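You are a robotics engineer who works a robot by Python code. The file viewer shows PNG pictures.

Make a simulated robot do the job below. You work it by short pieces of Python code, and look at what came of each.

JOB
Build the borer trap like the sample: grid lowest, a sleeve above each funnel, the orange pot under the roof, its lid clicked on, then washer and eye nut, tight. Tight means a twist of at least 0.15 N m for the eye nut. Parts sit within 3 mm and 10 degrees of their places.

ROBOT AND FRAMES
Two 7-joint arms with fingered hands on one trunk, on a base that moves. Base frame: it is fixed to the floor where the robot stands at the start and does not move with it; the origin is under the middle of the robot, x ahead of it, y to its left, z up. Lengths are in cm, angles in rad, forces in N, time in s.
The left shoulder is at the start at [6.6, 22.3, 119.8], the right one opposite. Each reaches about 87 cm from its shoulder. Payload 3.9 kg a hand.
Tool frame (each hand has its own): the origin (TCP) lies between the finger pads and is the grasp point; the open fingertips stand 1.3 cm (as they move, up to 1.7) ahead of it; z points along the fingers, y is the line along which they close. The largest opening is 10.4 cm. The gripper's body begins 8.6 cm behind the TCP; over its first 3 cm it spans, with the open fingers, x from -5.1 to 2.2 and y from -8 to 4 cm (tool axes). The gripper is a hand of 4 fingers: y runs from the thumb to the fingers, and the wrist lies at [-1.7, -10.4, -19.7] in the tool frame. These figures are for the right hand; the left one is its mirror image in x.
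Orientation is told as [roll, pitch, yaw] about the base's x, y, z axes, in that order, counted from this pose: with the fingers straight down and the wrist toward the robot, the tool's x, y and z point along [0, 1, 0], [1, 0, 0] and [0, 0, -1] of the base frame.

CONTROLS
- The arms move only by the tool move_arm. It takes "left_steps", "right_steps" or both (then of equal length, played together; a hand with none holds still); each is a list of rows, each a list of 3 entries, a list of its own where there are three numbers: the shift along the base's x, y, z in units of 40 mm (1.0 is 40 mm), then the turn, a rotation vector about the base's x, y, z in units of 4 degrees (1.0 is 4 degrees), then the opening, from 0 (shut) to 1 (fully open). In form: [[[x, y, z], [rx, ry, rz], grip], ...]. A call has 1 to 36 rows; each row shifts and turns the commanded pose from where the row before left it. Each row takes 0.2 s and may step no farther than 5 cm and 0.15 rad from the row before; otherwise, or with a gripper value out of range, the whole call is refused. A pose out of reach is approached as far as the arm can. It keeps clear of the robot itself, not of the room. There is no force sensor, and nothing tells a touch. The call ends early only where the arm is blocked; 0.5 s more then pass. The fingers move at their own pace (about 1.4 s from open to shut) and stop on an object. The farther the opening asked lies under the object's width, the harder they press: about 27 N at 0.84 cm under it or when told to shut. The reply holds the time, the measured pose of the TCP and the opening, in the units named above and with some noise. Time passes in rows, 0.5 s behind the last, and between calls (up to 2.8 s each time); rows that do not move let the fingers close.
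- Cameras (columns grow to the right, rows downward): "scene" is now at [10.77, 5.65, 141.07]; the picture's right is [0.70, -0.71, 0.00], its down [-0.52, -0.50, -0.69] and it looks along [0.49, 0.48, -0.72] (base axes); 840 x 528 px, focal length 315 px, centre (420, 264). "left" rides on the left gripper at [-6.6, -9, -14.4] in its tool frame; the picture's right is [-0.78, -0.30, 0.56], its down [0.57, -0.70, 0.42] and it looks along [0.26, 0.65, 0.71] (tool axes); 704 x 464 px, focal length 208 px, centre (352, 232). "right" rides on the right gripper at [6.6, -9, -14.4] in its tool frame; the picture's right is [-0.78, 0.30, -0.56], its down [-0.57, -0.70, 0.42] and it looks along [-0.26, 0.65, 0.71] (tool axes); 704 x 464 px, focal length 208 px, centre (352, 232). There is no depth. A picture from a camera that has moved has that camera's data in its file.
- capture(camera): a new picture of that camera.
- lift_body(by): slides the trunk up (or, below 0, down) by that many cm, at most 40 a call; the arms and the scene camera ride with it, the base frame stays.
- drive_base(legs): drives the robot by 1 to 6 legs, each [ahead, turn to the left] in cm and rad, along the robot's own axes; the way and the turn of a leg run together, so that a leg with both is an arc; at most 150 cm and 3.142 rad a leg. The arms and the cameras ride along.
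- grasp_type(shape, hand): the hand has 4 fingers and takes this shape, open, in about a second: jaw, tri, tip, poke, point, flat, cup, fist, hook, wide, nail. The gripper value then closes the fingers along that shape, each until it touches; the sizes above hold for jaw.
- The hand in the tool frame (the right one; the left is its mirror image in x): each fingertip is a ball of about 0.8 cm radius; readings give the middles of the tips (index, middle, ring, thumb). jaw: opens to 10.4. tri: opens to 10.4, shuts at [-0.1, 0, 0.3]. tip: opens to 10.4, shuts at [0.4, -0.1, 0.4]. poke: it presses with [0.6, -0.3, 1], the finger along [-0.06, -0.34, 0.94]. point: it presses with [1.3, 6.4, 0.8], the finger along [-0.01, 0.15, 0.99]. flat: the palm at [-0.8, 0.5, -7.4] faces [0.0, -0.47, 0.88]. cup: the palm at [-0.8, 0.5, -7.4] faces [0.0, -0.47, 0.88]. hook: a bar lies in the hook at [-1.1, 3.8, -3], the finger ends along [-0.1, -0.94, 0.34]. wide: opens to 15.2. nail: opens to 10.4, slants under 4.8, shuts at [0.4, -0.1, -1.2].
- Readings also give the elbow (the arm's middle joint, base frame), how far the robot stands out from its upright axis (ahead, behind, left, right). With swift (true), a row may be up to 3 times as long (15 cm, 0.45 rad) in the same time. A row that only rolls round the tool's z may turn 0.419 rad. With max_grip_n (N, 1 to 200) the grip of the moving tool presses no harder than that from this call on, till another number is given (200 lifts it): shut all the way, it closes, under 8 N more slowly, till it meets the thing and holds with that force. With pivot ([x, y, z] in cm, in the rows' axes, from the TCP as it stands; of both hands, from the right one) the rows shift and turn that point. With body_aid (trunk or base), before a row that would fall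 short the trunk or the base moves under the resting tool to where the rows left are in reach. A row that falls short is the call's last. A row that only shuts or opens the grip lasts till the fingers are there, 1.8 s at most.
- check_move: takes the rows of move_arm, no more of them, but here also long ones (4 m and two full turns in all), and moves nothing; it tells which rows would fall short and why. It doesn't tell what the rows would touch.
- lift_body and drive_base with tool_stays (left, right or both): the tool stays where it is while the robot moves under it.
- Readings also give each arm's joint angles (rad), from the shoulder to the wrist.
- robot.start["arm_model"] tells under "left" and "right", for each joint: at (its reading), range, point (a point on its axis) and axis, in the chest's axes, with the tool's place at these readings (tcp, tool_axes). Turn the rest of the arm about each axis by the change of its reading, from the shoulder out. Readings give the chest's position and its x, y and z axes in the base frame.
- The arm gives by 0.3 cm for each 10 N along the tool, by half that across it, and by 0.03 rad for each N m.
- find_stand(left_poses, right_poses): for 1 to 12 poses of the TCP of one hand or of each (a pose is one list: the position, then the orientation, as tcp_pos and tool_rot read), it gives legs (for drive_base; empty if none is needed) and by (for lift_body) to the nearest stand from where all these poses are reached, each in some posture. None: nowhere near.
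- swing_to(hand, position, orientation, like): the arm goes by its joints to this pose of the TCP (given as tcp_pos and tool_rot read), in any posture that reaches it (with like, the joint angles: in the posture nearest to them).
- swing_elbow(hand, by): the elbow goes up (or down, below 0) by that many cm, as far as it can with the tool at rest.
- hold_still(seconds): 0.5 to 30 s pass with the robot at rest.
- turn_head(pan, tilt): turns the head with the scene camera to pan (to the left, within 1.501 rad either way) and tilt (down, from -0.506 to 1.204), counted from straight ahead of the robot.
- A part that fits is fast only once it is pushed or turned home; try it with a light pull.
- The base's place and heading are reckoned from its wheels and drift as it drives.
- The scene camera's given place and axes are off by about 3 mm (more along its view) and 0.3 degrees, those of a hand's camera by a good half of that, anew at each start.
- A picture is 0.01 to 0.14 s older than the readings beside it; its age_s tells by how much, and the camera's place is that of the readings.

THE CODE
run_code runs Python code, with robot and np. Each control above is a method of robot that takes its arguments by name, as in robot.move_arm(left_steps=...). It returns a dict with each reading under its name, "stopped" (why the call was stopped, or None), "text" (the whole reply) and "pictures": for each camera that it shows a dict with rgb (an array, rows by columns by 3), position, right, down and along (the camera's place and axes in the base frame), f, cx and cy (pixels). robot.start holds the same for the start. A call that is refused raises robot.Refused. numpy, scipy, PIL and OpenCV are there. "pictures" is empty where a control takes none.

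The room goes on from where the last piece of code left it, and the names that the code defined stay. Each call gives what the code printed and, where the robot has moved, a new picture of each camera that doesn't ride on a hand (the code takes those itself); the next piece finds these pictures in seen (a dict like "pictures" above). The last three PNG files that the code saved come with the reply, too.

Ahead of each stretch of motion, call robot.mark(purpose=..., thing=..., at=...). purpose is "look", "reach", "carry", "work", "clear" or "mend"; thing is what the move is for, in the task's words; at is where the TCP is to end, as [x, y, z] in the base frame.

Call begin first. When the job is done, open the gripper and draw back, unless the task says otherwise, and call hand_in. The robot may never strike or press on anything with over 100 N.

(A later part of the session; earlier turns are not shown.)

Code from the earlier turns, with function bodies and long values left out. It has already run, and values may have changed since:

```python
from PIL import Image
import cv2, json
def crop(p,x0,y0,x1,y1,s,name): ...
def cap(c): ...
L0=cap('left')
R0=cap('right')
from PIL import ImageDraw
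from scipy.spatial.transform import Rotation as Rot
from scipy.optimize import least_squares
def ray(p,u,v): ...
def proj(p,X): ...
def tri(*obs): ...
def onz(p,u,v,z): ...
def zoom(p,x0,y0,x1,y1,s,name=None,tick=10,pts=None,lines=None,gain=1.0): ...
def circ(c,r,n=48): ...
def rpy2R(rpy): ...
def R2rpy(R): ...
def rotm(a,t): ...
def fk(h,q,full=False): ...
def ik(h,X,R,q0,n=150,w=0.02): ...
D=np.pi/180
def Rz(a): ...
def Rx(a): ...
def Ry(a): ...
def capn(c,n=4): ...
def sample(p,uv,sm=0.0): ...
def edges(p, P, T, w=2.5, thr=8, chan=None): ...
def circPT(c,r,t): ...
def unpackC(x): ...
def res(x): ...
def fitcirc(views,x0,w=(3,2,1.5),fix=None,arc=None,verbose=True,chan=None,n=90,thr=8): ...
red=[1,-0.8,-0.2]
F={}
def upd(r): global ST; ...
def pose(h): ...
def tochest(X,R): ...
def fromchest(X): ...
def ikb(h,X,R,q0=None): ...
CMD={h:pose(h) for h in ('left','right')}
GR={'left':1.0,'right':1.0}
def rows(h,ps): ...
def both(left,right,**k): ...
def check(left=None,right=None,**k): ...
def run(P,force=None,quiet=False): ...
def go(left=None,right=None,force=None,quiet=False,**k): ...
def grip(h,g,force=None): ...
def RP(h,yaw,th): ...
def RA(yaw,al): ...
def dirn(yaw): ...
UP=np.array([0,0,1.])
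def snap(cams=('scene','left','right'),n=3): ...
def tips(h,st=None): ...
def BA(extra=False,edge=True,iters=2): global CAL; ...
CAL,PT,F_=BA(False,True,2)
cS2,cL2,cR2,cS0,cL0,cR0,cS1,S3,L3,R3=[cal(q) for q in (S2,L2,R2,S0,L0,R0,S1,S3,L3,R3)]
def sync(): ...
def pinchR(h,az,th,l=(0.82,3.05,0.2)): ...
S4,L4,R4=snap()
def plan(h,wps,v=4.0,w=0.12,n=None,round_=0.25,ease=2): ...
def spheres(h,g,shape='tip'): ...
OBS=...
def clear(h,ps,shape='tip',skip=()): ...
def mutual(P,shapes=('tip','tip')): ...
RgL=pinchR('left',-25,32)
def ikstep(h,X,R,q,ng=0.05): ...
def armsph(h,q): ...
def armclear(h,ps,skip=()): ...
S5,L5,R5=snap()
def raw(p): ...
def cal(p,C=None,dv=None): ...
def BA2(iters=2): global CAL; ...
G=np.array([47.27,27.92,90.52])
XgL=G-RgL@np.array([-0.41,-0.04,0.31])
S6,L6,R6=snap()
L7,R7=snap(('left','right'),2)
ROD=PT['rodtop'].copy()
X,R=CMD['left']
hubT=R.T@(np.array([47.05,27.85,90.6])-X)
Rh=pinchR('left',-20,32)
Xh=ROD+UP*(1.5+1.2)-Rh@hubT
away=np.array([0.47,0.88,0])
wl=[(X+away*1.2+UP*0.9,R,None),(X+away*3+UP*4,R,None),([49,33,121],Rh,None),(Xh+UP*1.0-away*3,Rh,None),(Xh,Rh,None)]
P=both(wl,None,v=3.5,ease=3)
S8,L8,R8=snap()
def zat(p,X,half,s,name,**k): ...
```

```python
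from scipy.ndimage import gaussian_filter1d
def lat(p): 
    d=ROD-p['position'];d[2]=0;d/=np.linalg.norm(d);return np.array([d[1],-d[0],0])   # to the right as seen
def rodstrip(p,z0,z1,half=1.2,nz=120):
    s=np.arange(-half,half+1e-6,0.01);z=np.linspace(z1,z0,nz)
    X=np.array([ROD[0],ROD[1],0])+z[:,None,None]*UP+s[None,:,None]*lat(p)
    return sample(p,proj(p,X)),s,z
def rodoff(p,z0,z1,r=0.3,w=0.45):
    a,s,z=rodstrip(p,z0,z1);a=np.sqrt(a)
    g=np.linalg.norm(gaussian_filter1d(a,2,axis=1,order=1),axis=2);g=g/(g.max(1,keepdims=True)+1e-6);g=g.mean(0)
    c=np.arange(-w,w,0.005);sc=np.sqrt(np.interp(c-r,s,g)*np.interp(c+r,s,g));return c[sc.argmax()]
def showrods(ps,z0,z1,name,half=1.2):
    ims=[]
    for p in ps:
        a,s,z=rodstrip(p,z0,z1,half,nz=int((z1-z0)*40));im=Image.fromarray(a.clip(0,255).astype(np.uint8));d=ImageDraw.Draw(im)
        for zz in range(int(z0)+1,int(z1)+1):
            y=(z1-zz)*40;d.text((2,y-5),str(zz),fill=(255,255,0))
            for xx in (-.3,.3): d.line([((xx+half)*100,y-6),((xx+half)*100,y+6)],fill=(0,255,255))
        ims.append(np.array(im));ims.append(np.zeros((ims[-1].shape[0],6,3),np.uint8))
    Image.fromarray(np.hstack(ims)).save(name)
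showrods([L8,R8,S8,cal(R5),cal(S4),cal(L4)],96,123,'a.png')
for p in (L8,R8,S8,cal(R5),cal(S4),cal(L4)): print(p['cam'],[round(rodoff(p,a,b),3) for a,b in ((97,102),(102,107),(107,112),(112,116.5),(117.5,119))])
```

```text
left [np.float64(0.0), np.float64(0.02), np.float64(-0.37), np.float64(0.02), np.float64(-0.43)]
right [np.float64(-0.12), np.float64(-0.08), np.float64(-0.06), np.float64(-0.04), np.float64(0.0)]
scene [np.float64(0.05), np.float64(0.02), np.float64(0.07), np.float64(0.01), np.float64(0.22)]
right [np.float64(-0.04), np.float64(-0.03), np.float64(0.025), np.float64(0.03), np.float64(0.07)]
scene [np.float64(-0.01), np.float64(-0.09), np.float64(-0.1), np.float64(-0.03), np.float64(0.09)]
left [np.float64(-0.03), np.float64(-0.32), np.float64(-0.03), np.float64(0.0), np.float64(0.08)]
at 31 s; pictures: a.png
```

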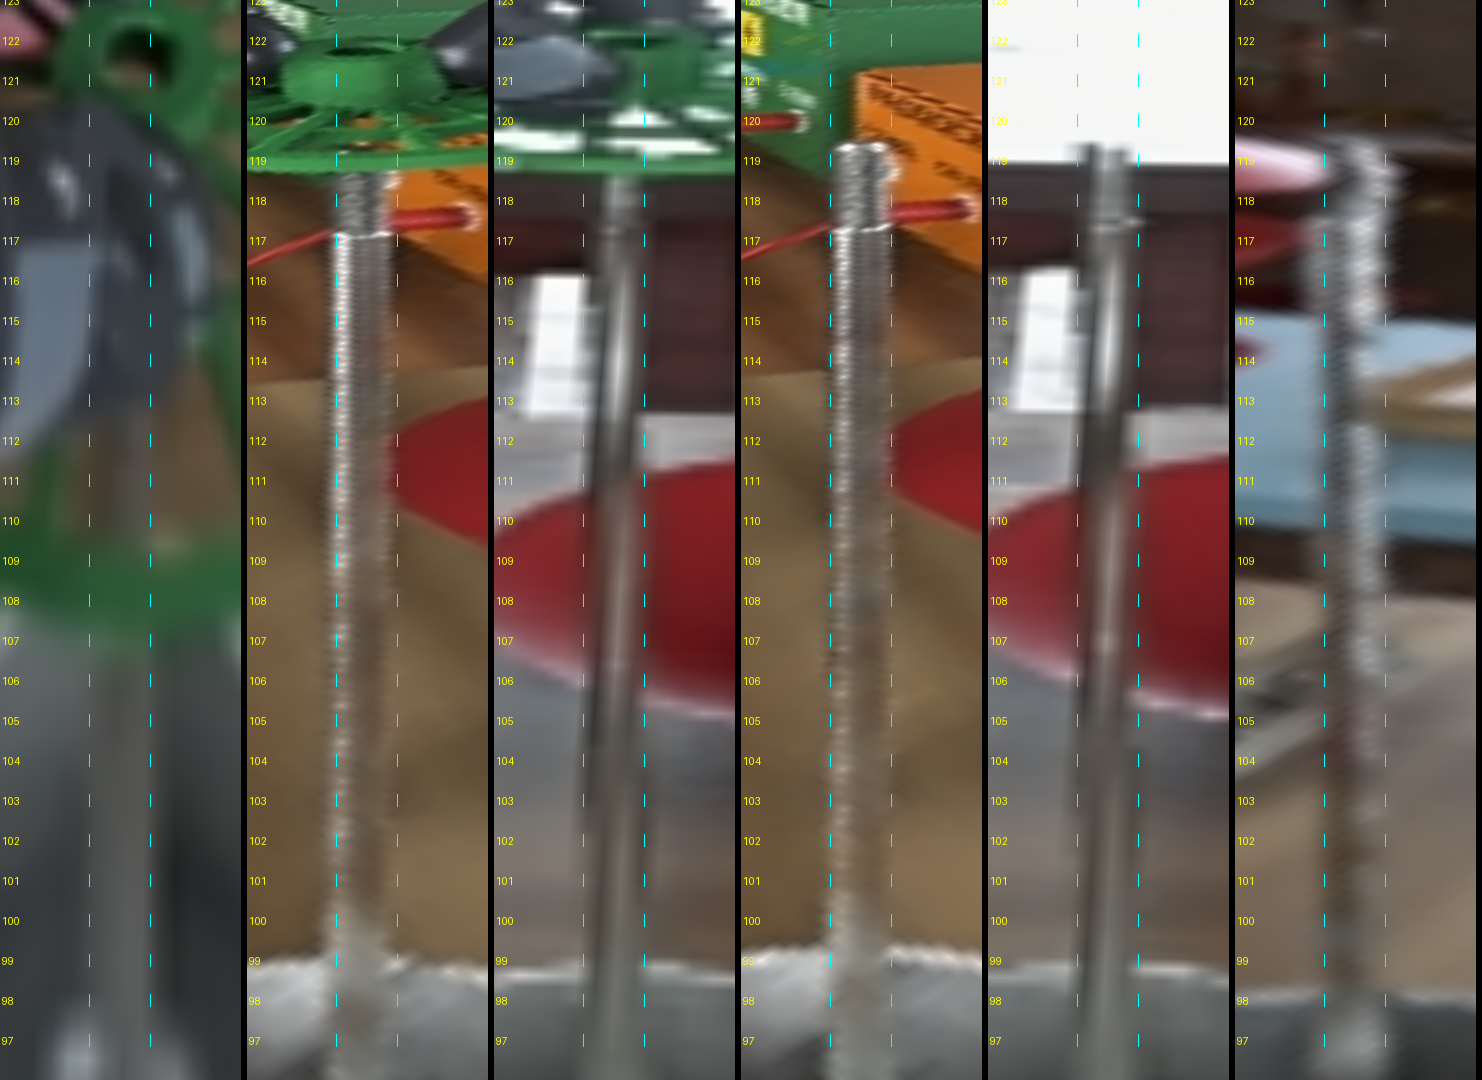

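```python
def frame(tx,ty):
    n=np.array([tx,ty,1.]);n/=np.linalg.norm(n);a=np.cross([0,1.,0],n);a/=np.linalg.norm(a);return np.stack([a,np.cross(n,a),n],1)
# a model: circles (r,h,n1,n2,mode) with the normals (radial,up) of the two faces that meet there; lines (r0,h0,r1,h1) for cone/cylinder outlines
def model_pts(M,x,p,n=72):
    Fm=frame(x[3],x[4]);c=Fm.T@(p['position']-x[:3]);P=[];T=[];O=[]
    t=np.linspace(0,2*np.pi,n,endpoint=False)
    for r,h,n1,n2,mode in M.get('circ',[]):
        e=np.stack([np.cos(t),np.sin(t),0*t],1);Q=e*r+UP*h;v=c-Q
        f1=((e*n1[0]+UP*n1[1])*v).sum(1)>0;f2=((e*n2[0]+UP*n2[1])*v).sum(1)>0
        ok=(f1!=f2) if mode=='sil' else (f1|f2)
        if r<1.2: ok&=(np.arange(n)%2==0)
        P.append(Q[ok]);T.append(np.cross(UP,e)[ok]);O.append((e*(n1[0]+n2[0])+UP*(n1[1]+n2[1]))[ok])
    for r0,h0,r1,h1,m in M.get('line',[]):
        k=(r1-r0)/(h1-h0);rc=r0+k*(c[2]-h0);d=np.hypot(c[0],c[1])
        if abs(rc)>=d: continue
        for sgn in (1,-1):
            a=np.arctan2(c[1],c[0])+sgn*np.arccos(rc/d);e=np.array([np.cos(a),np.sin(a),0]);u=np.linspace(0,1,m)[:,None]
            P.append(e*(r0+(r1-r0)*u)+UP*(h0+(h1-h0)*u));T.append(np.tile(e*k+UP,(m,1)));O.append(np.tile(e-UP*k,(m,1)))
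    return np.vstack(P),np.vstack(T),np.vstack(O)
def isgreen(c): return (c[:,1]>c[:,0]*1.2)&(c[:,1]>c[:,2]*1.05)
def isred(c): return (c[:,0]>c[:,1]*1.45)&(c[:,2]>c[:,1]*0.85)
def aligned(p,off):
    q=dict(p);q['position']=p['position']-lat(p)*off;return q
def fitpart(M,views,x0,ws=(3,2,1.5,1.2),prior=None,shift=True,show=None,half=55,verbose=True,sc=10):
    x=np.r_[x0,np.zeros(len(views))].astype(float)
    def pv(i,x):
        q=dict(views[i]);q['position']=q['position']+UP*x[5+i];return q
    for w in ws:
        obs=[]
        for i in range(len(views)):
            p=pv(i,x);P,T,O=model_pts(M,x,p);Fm=frame(x[3],x[4]);Pw=x[:3]+P@Fm.T
            m,nn,ok=edges(p,Pw,T@Fm.T,w,thr=M.get('thr',5))
            o=proj(p,Pw+0.01*O@Fm.T)-proj(p,Pw);sg=np.sign((o*nn).sum(1))[:,None]
            if 'col' in M: ok&=M['col'](sample(p,m-sg*nn*1.3))&(~M['col'](sample(p,m+sg*nn*1.6)) if M.get('excl',True) else True)
            if p.get('mask') is not None: ok&=p['mask'](m)
            obs.append((i,P[ok],m[ok],(nn*sg)[ok]))
        def rs(y):
            Fm=frame(y[3],y[4])
            out=[((proj(pv(i,y),y[:3]+P@Fm.T)-m)*nn).sum(1) for i,P,m,nn in obs]
            out=[np.sign(r)*np.sqrt(2*np.log1p((r/0.3)**2/2))*0.5 for r in out]
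            out.append(y[5:]/(0.12 if shift else 1e-4))
            if prior is not None: out.append((y[:5]-prior[0])/prior[1])
            return np.concatenate(out)
        s=least_squares(rs,x);x=s.x
    sd=np.sqrt(np.diag(np.linalg.pinv(s.jac.T@s.jac)))
    Fm=frame(x[3],x[4])
    if verbose:
        print('base',x[:3],'rel rod',x[:3]-ROD,'tilt deg',np.arctan(x[3:5])/D,'dz',x[5:],'sd',sd[:3],sd[3:5]/D)
        print('  pts',[(len(P),np.median((proj(pv(i,x),x[:3]+P@Fm.T)-m).__mul__(nn).sum(1)).round(2) if len(P) else 0,np.median(np.abs(((proj(pv(i,x),x[:3]+P@Fm.T)-m)*nn).sum(1))).round(2) if len(P) else 0) for i,P,m,nn in obs])
    if show:
        ims=[]
        for i,P,m,nn in obs:
            p=pv(i,x);hf=half[i] if hasattr(half,'__len__') else half;u,v=proj(p,x[:3]+UP*M.get('mid',0));x0_=int(max(0,u-hf));y0_=int(max(0,v-hf))
            im=zoom(p,x0_,y0_,x0_+2*hf,y0_+2*hf,sc,gain=1.3);d=ImageDraw.Draw(im)
            for a in (proj(p,x[:3]+model_pts(M,x,p,144)[0]@Fm.T)-[x0_,y0_])*sc: d.ellipse([a[0]-1.5,a[1]-1.5,a[0]+1.5,a[1]+1.5],fill=(0,255,255))
            for a in (m-[x0_,y0_])*sc: d.ellipse([a[0]-2,a[1]-2,a[0]+2,a[1]+2],fill=(255,255,0))
            a=np.array(im);k=640/max(a.shape[:2]);a=cv2.resize(a,None,fx=k,fy=k,interpolation=cv2.INTER_AREA);b=np.zeros((640,640,3),np.uint8);b[:a.shape[0],:a.shape[1]]=a[:640,:640];ims.append(b)
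        Image.fromarray(np.hstack(ims)).save(show)
    return x[:5]
MG={'circ':[(3.32,0.25,(0,1),(1,0),'sil'),(3.32,0,(0,-1),(1,0),'sil'),(0.8,1.5,(0,1),(1,0),'sil')],'col':isgreen,'mid':0.5}
V=[aligned(L8,0.02),aligned(R8,-0.04),aligned(S8,0.01)]
xg=fitpart(MG,V,[52.25,46.9,120.5,-0.08,0],ws=(4,3,2,1.5,1.2),show='a.png',half=(50,55,30))
Fm=frame(*xg[3:]);top=xg[:3]+Fm[:,2]*1.5
print([proj(p,top) for p in V])
```

```text
base [ 52.22  46.98 120.54] rel rod [ 0.03 -0.05  1.16] tilt deg [-3.35 -4.5 ] dz [ 0.08  0.08 -0.16] sd [0.01 0.01 0.07] [0.23 0.27]
  pts [(55, np.float64(0.06), np.float64(0.18)), (48, np.float64(-0.1), np.float64(0.2)), (47, np.float64(0.27), np.float64(0.33))]
[array([364.14, 274.39]), array([ 70.83, 160.71]), array([405.77, 172.68])]
at 31 s; pictures: a.png
```

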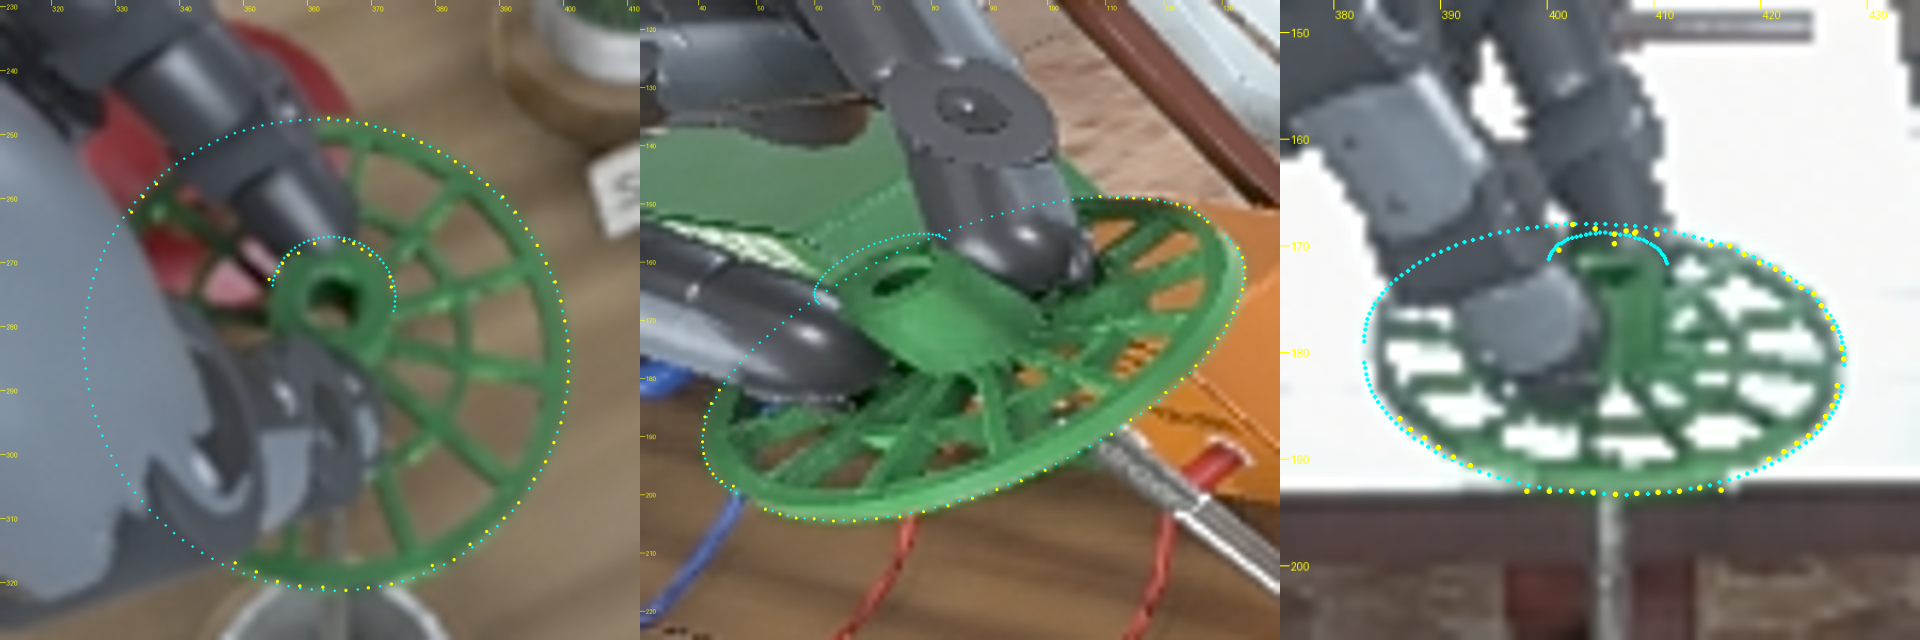

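```python
MG={'circ':[(3.32,0.25,(0,1),(1,0),'sil'),(3.32,0,(0,-1),(1,0),'sil'),(0.8,1.2,(0,1),(1,0),'sil')],'col':isgreen,'mid':0.5}
xg=fitpart(MG,V,xg)
def levelto(h,x,target,level=True):
    # pose of the TCP that puts the part's base at target, upright (from the last commanded pose, synced to the reading)
    X,R=CMD[h];n=frame(x[3],x[4])[:,2];ax=np.cross(n,UP);Q=Rot.from_rotvec(ax/np.linalg.norm(ax)*np.arcsin(np.linalg.norm(ax))).as_matrix() if level else np.eye(3)
    return np.array(target)+Q@(X-x[:3]),Q@R
sync()
Xt,Rt=levelto('left',xg,ROD+UP*0.35)
r=go(left=[(Xt,Rt,None)],v=0.6,w=0.06,ease=1)
S8,L8,R8=snap()
def offs(p,segs): 
    o=[rodoff(p,a,b) for a,b in segs];print(p['cam'],np.round(o,3));return o
offs(L8,((97,101),(101,105)));offs(R8,((107,111),(111,115),(115,116.5)));offs(S8,((99,105),(107,110),(112,116)))
showrods([L8,R8,S8],100,123,'b.png')
```

```text
base [ 52.22  46.98 120.55] rel rod [ 0.03 -0.05  1.17] tilt deg [-3.32 -4.6 ] dz [ 0.05  0.09 -0.15] sd [0.01 0.01 0.07] [0.23 0.27]
  pts [(56, np.float64(0.06), np.float64(0.21)), (56, np.float64(-0.08), np.float64(0.22)), (42, np.float64(0.17), np.float64(0.29))]
left X [ 52.47  47.8  121.09] err [-0.04 -0.09  0.14] rot err deg [-0.18 -0.13 -0.09] w 1.11 
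 tips [[-0.81, 1.05, 0.4], [1.04, -0.32, -5.43], [2.96, -0.45, -6.23], [-0.03, -1.54, 0.32]] q [1.108, 0.894, -0.48, 1.967, 1.365, -1.466, 1.295] elbow [18.97, 75.56, 116.75]
left [ 0.15 -0.45]
right [-0.06 -0.05 -0.06]
scene [0.02 0.07 0.01]
at 32 s; pictures: scene, b.png
```

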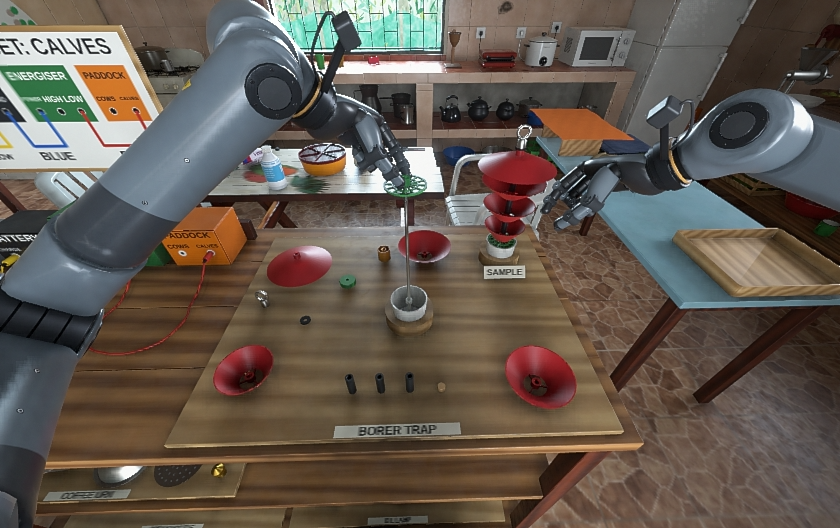

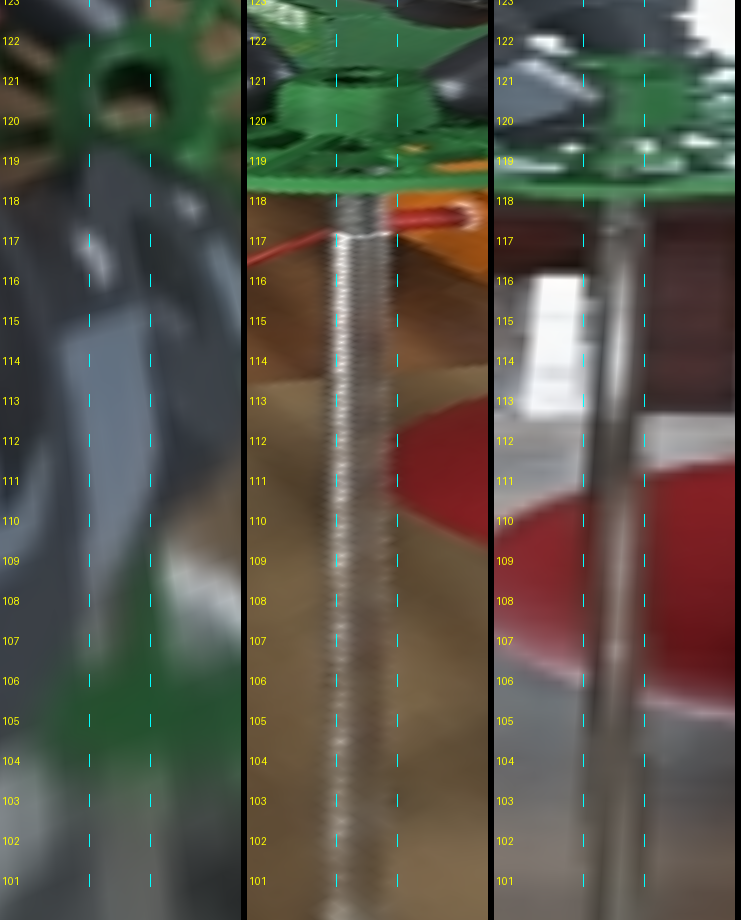

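```python
V=[aligned(L8,0.15),aligned(R8,-0.055),aligned(S8,0.02)]
xg=fitpart(MG,V,[*ROD[:2],119.8,0,0],ws=(3,2,1.5,1.2),show='a.png',half=(50,55,30))
for vs in ([V[0],V[1]],[V[1],V[2]]): fitpart(MG,vs,xg)
```

```text
base [ 52.15  47.08 119.76] rel rod [-0.04  0.05  0.38] tilt deg [-0.19  0.16] dz [ 0.06  0.09 -0.15] sd [0.01 0.02 0.07] [0.26 0.33]
  pts [(56, np.float64(0.05), np.float64(0.2)), (48, np.float64(-0.06), np.float64(0.1)), (30, np.float64(0.06), np.float64(0.19))]
base [ 52.15  47.07 119.68] rel rod [-0.04  0.04  0.3 ] tilt deg [-0.36  0.2 ] dz [-0.  0.] sd [0.01 0.02 0.09] [0.28 0.37]
  pts [(55, np.float64(0.04), np.float64(0.16)), (47, np.float64(-0.04), np.float64(0.09))]
base [ 52.14  47.02 119.82] rel rod [-0.05 -0.01  0.44] tilt deg [-0.39  0.19] dz [ 0.12 -0.12] sd [0.01 0.05 0.09] [0.27 0.39]
  pts [(48, np.float64(0.02), np.float64(0.14)), (32, np.float64(0.02), np.float64(0.19))]
at 32 s; pictures: a.png
```

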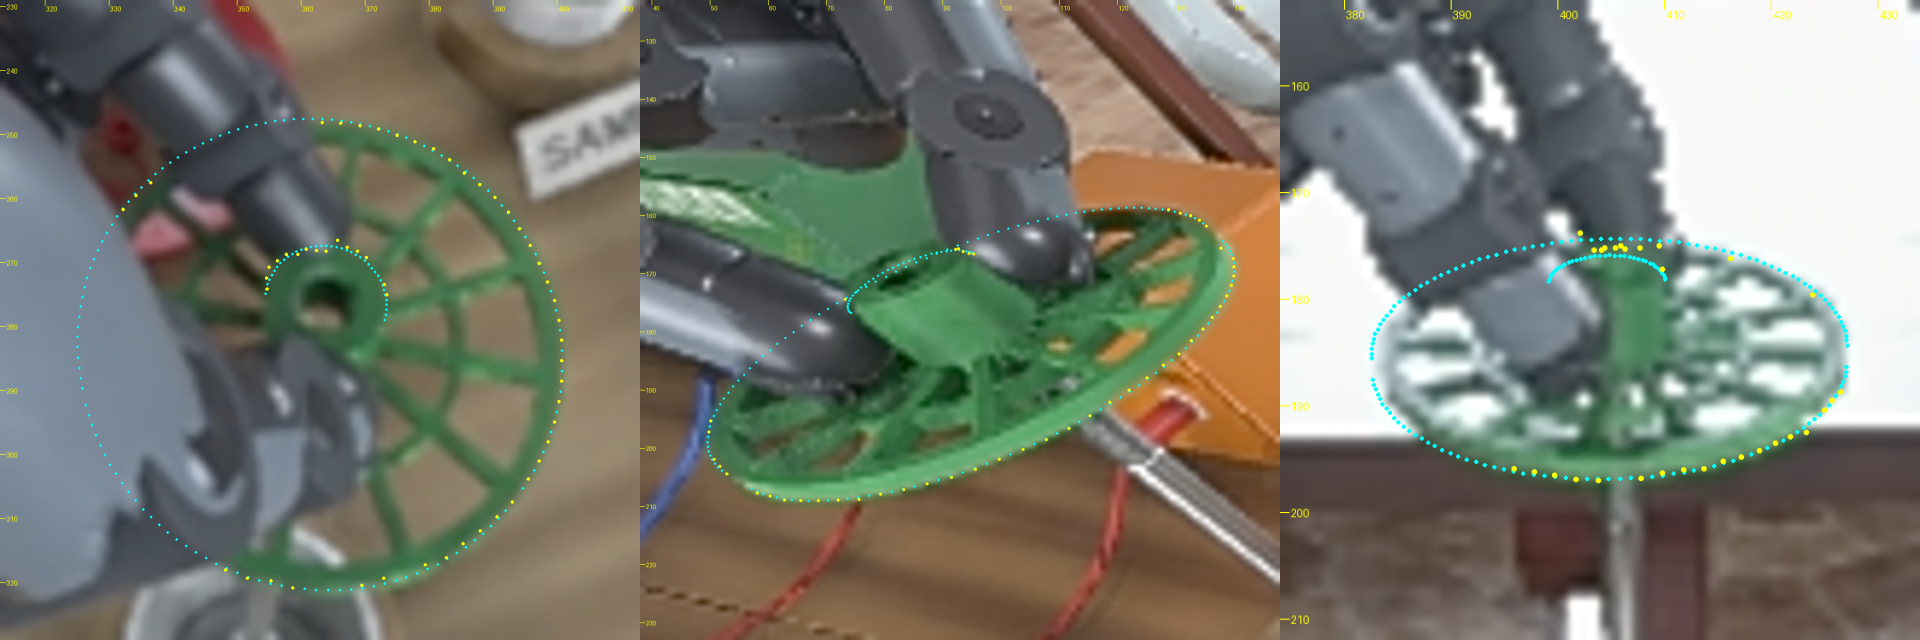

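```python
sync();X,R=CMD['left']
d=np.array([0.04,-0.035,0])
r=run({'left':[(X+d+UP*z,R,0.0) for z in (-0.1,-0.4,-0.8,-1.3,-1.9)]})
S8,L8,R8=snap()
V=[aligned(L8,rodoff(L8,97,100)),aligned(R8,rodoff(R8,109,114)),aligned(S8,0.02)]
xg=fitpart(MG,V,[*ROD[:2],117.85,0,0],ws=(3,2,1.5,1.2),show='a.png',half=(50,55,30))
```

```text
left X [ 52.58  47.86 119.18] err [ 0.07  0.09 -0.01] rot err deg [0.05 0.07 0.05] w 1.11 
 tips [[-0.81, 1.05, 0.4], [1.04, -0.32, -5.43], [2.96, -0.45, -6.23], [-0.03, -1.54, 0.32]] q [1.073, 0.909, -0.506, 1.991, 1.347, -1.424, 1.295] elbow [18.46, 76.09, 116.04]
base [ 52.22  47.09 117.84] rel rod [ 0.03  0.06 -1.54] tilt deg [ 0.03 -0.4 ] dz [-0.05  0.17 -0.12] sd [0.01 0.02 0.07] [0.28 0.29]
  pts [(54, np.float64(0.06), np.float64(0.19)), (57, np.float64(-0.07), np.float64(0.17)), (31, np.float64(0.19), np.float64(0.3))]
at 34 s; pictures: scene, a.png
```

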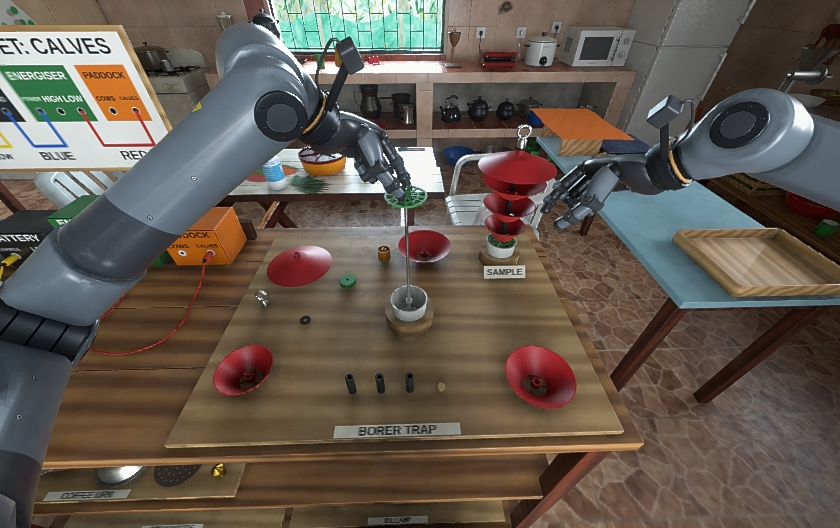

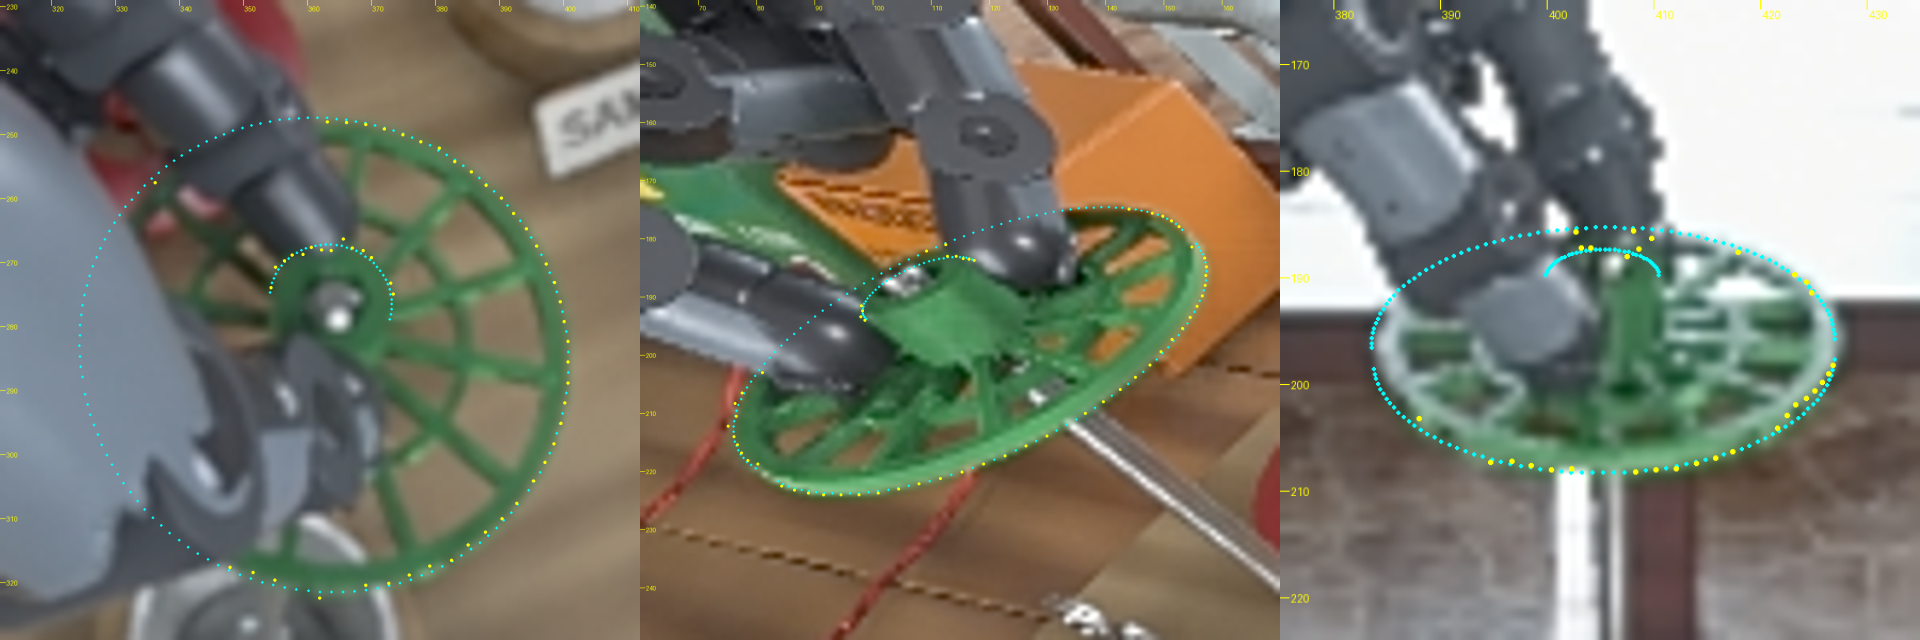

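```python
sync();X,R=CMD['left']
d=np.array([-0.02,-0.04,0])
wl=[(X+d-UP*0.6,R,None),(X+d-UP*(117.84-95.5),R,None)]
P=both(wl,None,v=2.4,ease=4,round_=0.02);clear('left',P['left']);armclear('left',P['left'])
robot.mark(purpose="carry",thing="grid",at=list(wl[-1][0]))
r=run(P)
S9,L9,R9=snap()
xg=fitpart(MG,[L9,R9,S9],[*ROD[:2],95.5,0,0],ws=(3,2,1.5,1.2),show='a.png',half=(50,35,30))
R3c=cal(R3)
zoom(R3c,125,235,175,280,20,'b.png',lines=[circ([*ROD[:2],95.0],0.7),circ([*ROD[:2],94.5],0.7)])
```

```text
left clearance {'rod': (-0.4, 13.0, 7.0), 'cup': (0.4, 13.0, 7.0), 'stand': (4.1, 13.0, 7.0)}
left arm clearance {} q [ 0.69  0.89 -0.76  2.03  0.98 -1.03  1.23] margin 0.44 elbow [ 12.52  76.41 107.13]
left X [52.54 47.85 96.78] err [-0.02  0.03 -0.06] rot err deg [0. 0. 0.] w 1.11 
 tips [[-0.81, 1.05, 0.4], [1.04, -0.32, -5.43], [2.96, -0.45, -6.23], [-0.03, -1.54, 0.32]] q [0.66, 0.859, -0.719, 2.025, 0.967, -1.065, 1.206] elbow [12.22, 75.8, 106.08]
base [52.19 46.97 95.14] rel rod [  0.    -0.06 -24.24] tilt deg [-2.45 -5.28] dz [-0.12  0.15 -0.04] sd [0.02 0.02 0.08] [0.85 0.86]
  pts [(27, np.float64(-0.04), np.float64(0.15)), (51, np.float64(-0.04), np.float64(0.26)), (44, np.float64(0.01), np.float64(0.2))]
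at 37 s; pictures: scene, a.png, b.png
```

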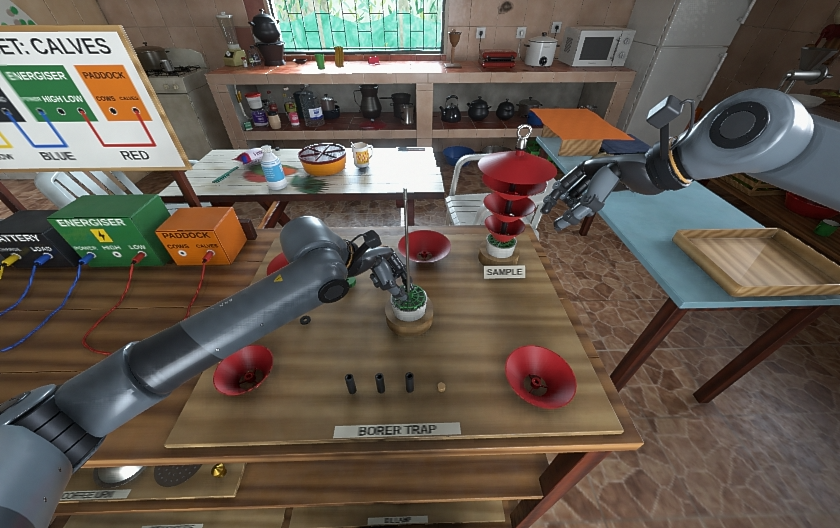

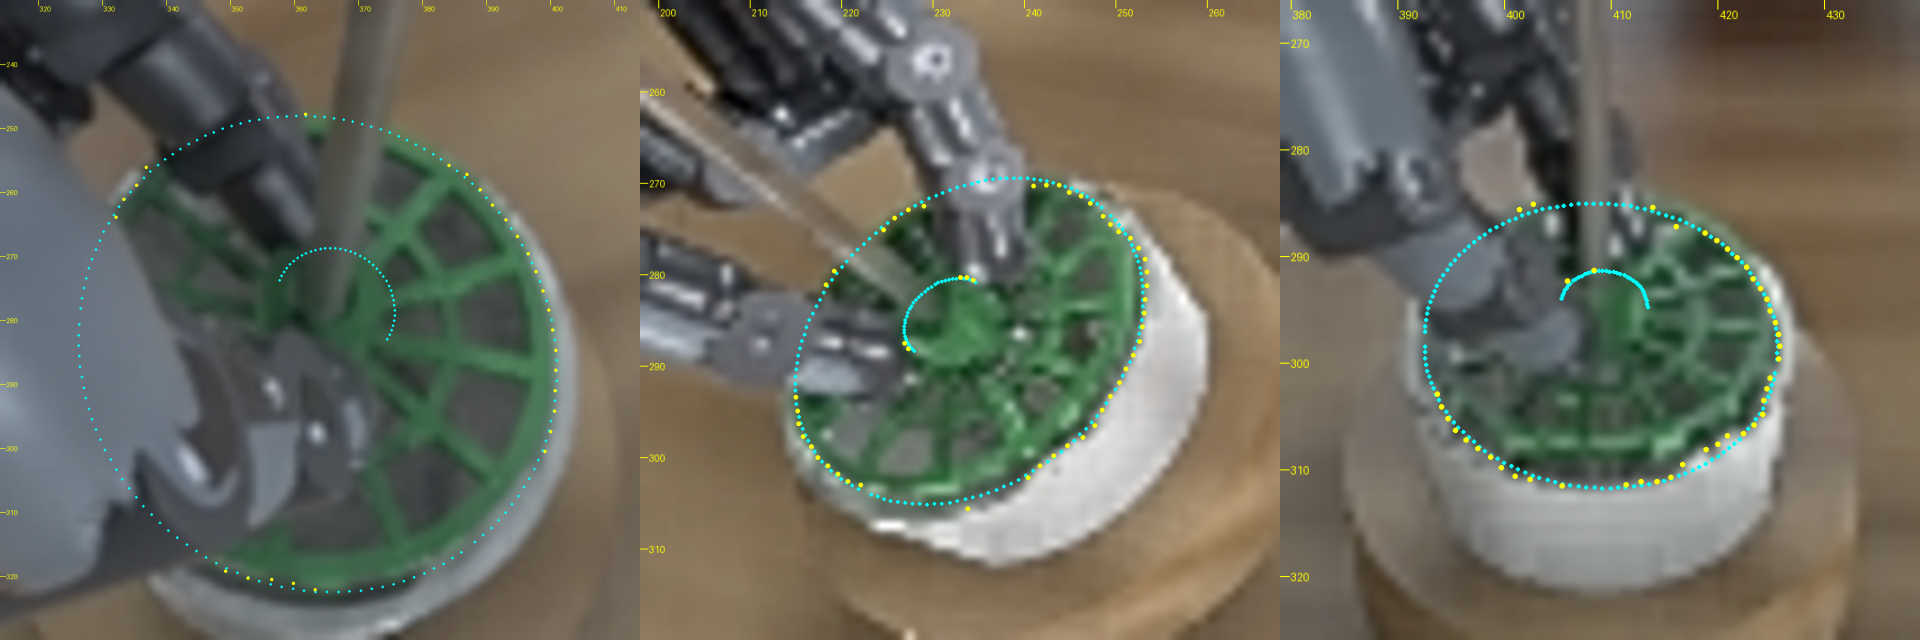

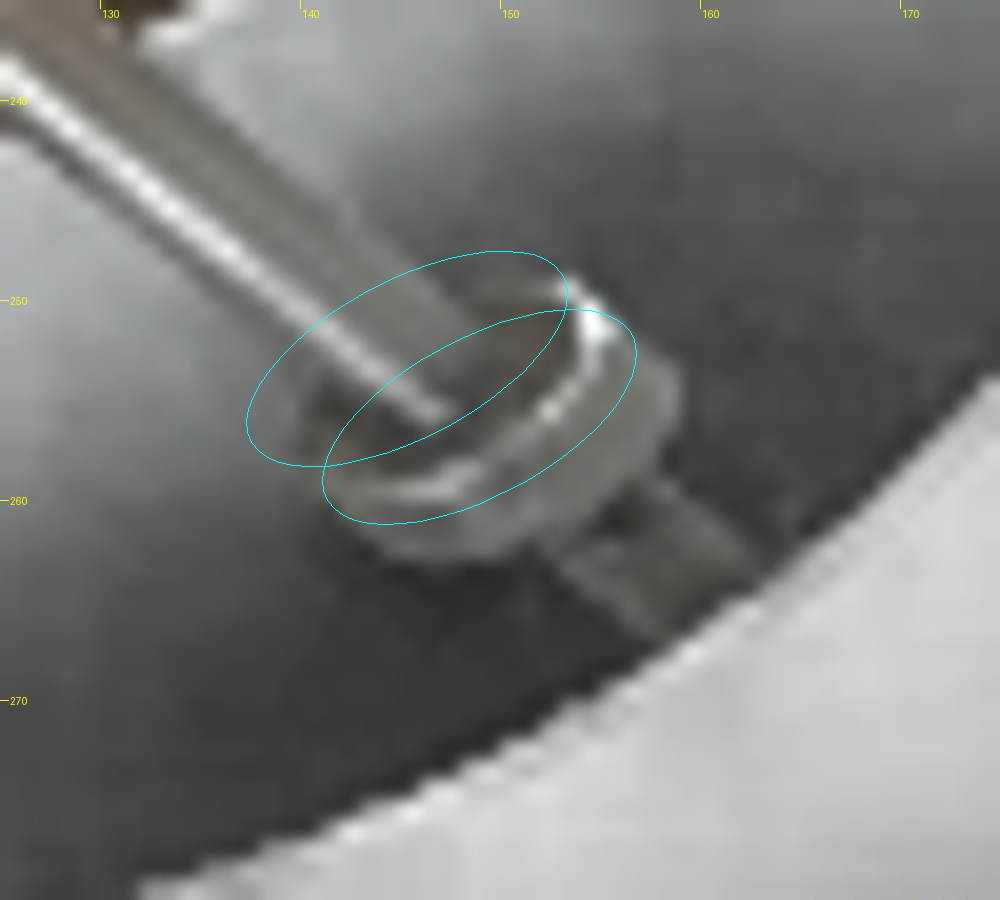

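```python
sync();X,R=CMD['left']
X1=X-UP*0.6
run({'left':[(X-UP*0.35,R,0.0),(X1,R,0.0)]},quiet=True)
robot.mark(purpose="clear",thing="grid",at=[40,62,104])
run({'left':[(X1,R,0.24)]})
sync();X,R=CMD['left']
wl=[(X-R[:,2]*5,R,None),([43,62,105],RA(-40,15)@Rz(0),None)]
P=both(wl,None);clear('left',P['left']);armclear('left',P['left'])
r=run(P)
S10,L10,R10=snap()
zat(R10,ROD-UP*24,45,12,'a.png',gain=1.2)
def MF(Rr,H=3.6,rb=2.15,col=isred):
    k=(Rr-rb)/H;n=np.array([1,-k])/np.hypot(1,k)
    return {'circ':[(Rr,H,(0,1),tuple(n),'all'),(rb,0,(0,-1),tuple(n),'sil')],'line':[(rb+0.15*k,0.15,Rr-0.15*k,H-0.15,14)],'col':col,'mid':H/2,'excl':False}
ls=[]
for Rr,z in ((4.8,99.9),(5.78,105.52),(6.76,111.14)):
    ls+=[circ([77.55,30.85,z],Rr),circ([77.55,30.85,z-3.6],2.15)]
zoom(cal(R3),290,0,440,170,7,'b.png',lines=ls)
L5c=cal(L5)
print(fitcirc([L5c,cal(R5),cal(R0),cal(L0),cal(S4)],[43.6,21.1,89.4,1.95],chan=red,w=(3,2,1.5)))
```

```text
left X [52.63 47.79 96.1 ] err [ 0.09 -0.06 -0.08] rot err deg [0. 0. 0.] w 2.48 
 tips [[-0.73, 1.9, 0.4], [1.13, -0.32, -4.61], [2.98, -0.67, -5.51], [-0.03, -2.14, 0.31]] q [0.66, 0.864, -0.74, 2.018, 0.96, -1.042, 1.21] elbow [12.42, 76.13, 106.21]
left clearance {'cup': (0.6, 0.0, 0.0), 'rod': (0.8, 0.0, 7.0), 'stand': (4.3, 0.0, 0.0)}
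left arm clearance {} q [ 0.22  1.56 -0.2   2.38  1.35 -0.69  0.28] margin 0.13 elbow [ -3.16  81.99 119.63]
left X [ 42.77  62.   104.98] err [-0.23  0.   -0.02] rot err deg [ 0.44  0.03 -0.  ] w 2.49 
 tips [[-0.73, 1.9, 0.4], [1.13, -0.32, -4.61], [2.95, -0.68, -5.35], [-0.03, -2.14, 0.31]] q [0.192, 1.562, -0.171, 2.391, 1.349, -0.696, 0.284] elbow [-3.25, 82.19, 119.79]
[43.58 21.08 89.27  2.01] n 374 mad 0.13
[43.58 21.08 89.27  2.01]
at 42 s; pictures: scene, a.png, b.png
```

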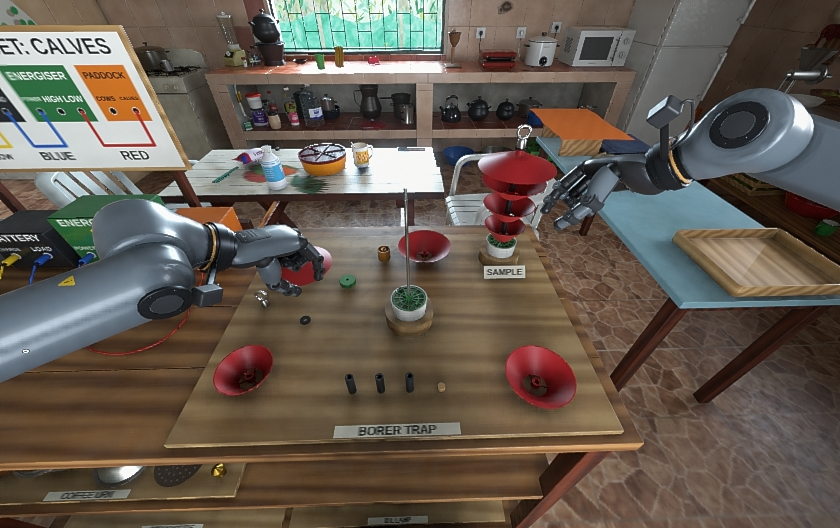

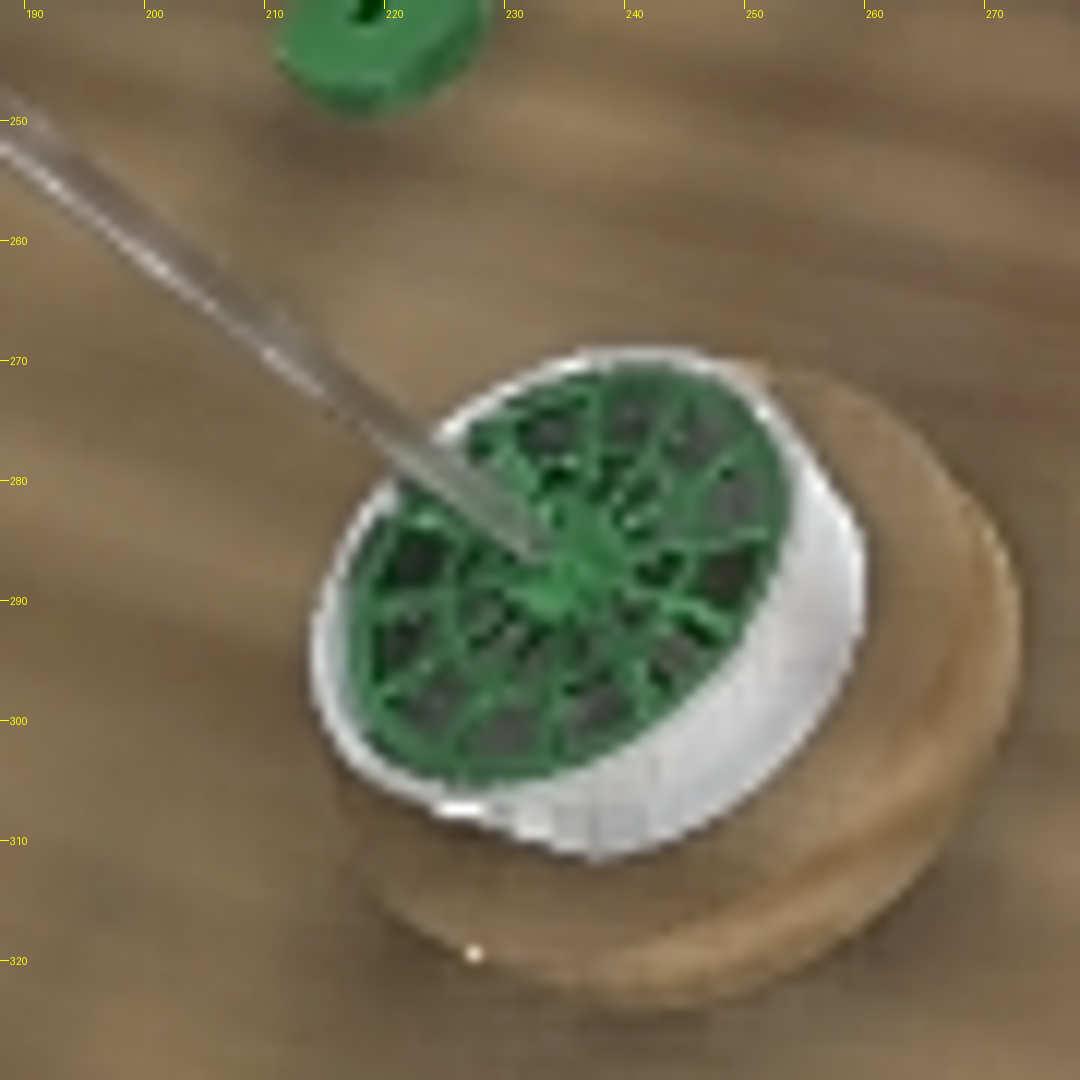

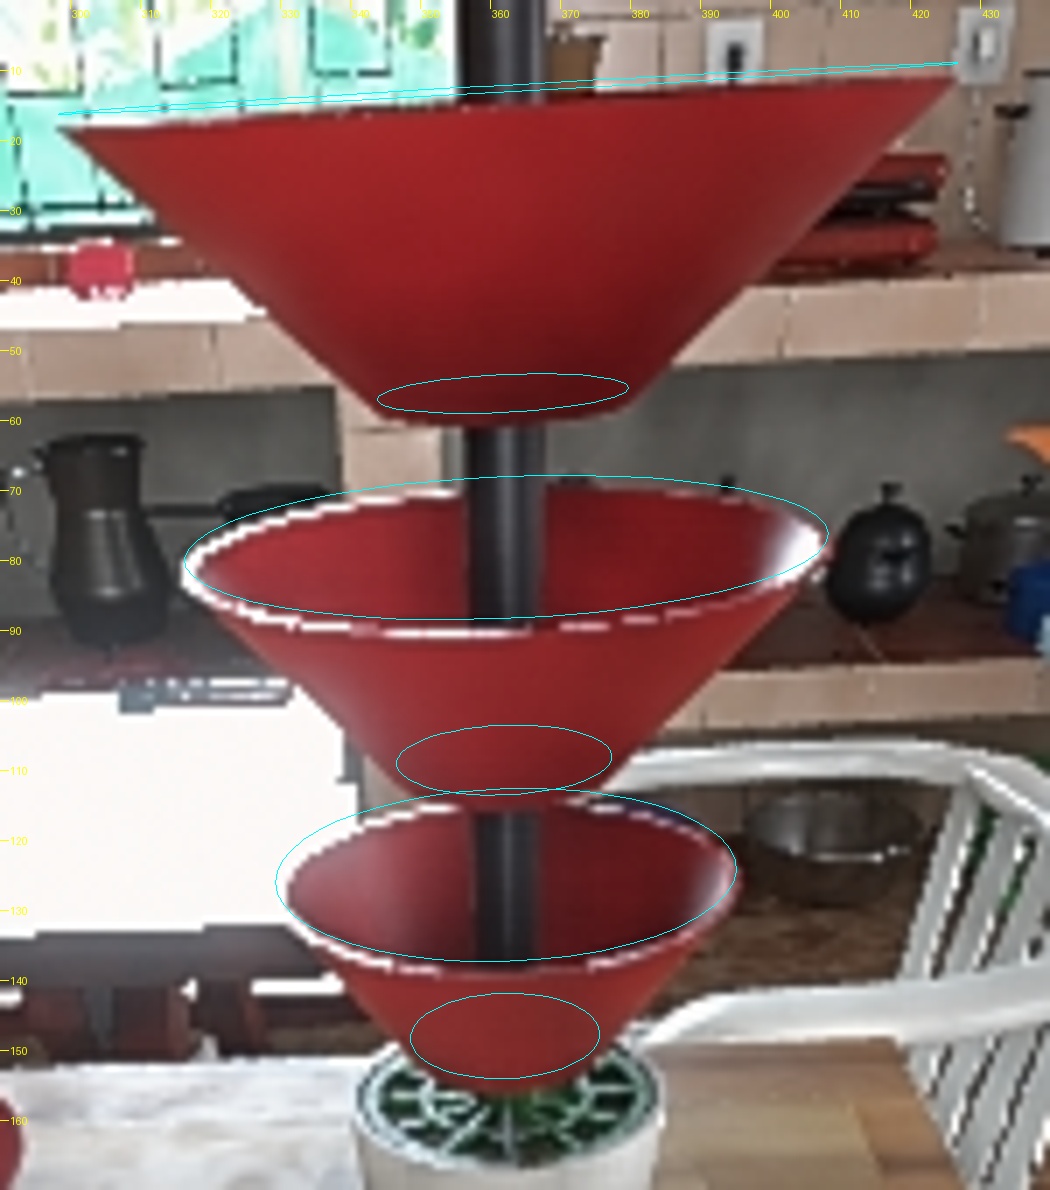

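```python
ZB=89.25
for k in OBS:
    if k in('rod','cup','stand'): OBS[k]=(ROD[0],ROD[1])+OBS[k][2:]
def fungrasp(h,c,Rr,yaw,al,depth=1.15):
    R=RA(yaw,al);u=dirn(yaw);pt=np.array([c[0],c[1],ZB+3.6])-u*(Rr-0.09)+R[:,2]*depth
    return pt-R@np.array([0.1 if h=='left' else -0.1,0,0.35]),R
Xf,Rf=fungrasp('left',F['small'],4.8,-65,35)
robot.mark(purpose="reach",thing="small funnel",at=list(Xf))
upd(robot.grasp_type(shape="tri",hand="left"));GR['left']=1.0
sync()
wl=[(Xf-Rf[:,2]*7+UP*4+dirn(-65)*3,RA(-60,31),0.22),(Xf-Rf[:,2]*3.5,Rf,None)]
P=both(wl,None,v=3.5);clear('left',P['left'],'tri');armclear('left',P['left']+[(Xf,Rf,0.2)]);check(wl+[(Xf,Rf,None)])
```

```text
left clearance {'small': (2.1, 9.0, 0.0), 'board': (3.7, 9.0, 7.0)}
left arm clearance {'board': (7.2, 10.0, 0.0)} q [-0.41  0.87  0.46  1.95  2.16 -1.32 -1.27] margin 0.12 elbow [-14.34  72.8  102.91]
rows [10]
every row is in reach
left fingertips at the last pose, as now bent (base frame): [[30.4, 68.8, 95.5], [32.3, 70.2, 95.3], [28.0, 78.1, 96.3], [25.0, 77.1, 88.7]]
at 44 s; pictures: scene
```

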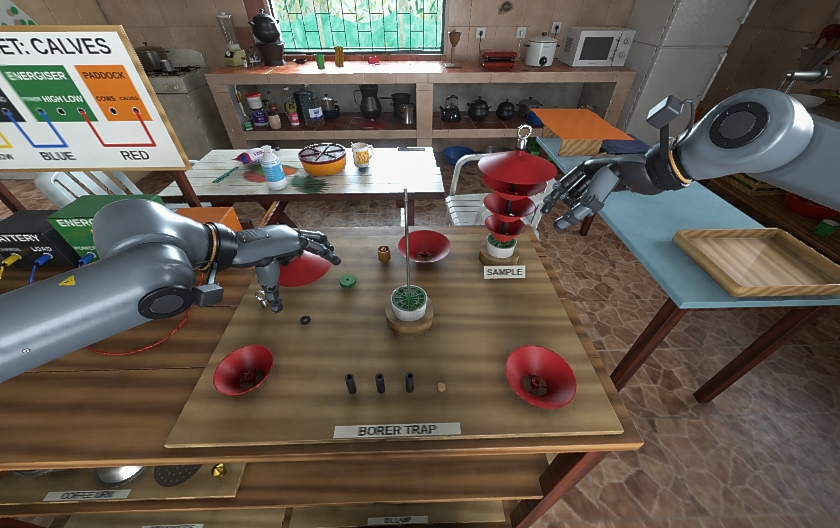

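```python
r=run(P)
S11,L11,R11=snap()
cs=fitcirc([L11],F['small'],chan=red,w=(4,3,2),fix=[3])
cs2=fitcirc([L11,S11,R11],F['small'],chan=red,w=(4,3,2))
zoom(L11,280,200,520,400,6,'a.png',gain=1.4,lines=[circ(F['small'][:3],4.8)],pts=list(tips('left')[[0,1,3]]))
zoom(S11,130,290,300,420,7,'b.png',gain=1.3,lines=[circ(F['small'][:3],4.8)],pts=list(tips('left')[[0,1,3]]))
```

```text
left X [26.92 75.11 95.02] err [ 0.13  0.16 -0.04] rot err deg [0.05 0.11 0.22] w 2.36 
 tips [[-0.8, 1.91, 0.32], [1.12, 2.0, 0.34], [2.95, -0.68, -5.35], [0.03, -2.01, 0.26]] q [-0.435, 0.892, 0.552, 1.951, 2.211, -1.368, -1.236] elbow [-14.98, 72.95, 103.85]
[31.94 69.38 92.3   4.8 ] n 57 mad 0.24
[30.92 70.18 92.75  4.78] n 224 mad 0.39
at 48 s; pictures: scene, a.png, b.png
```

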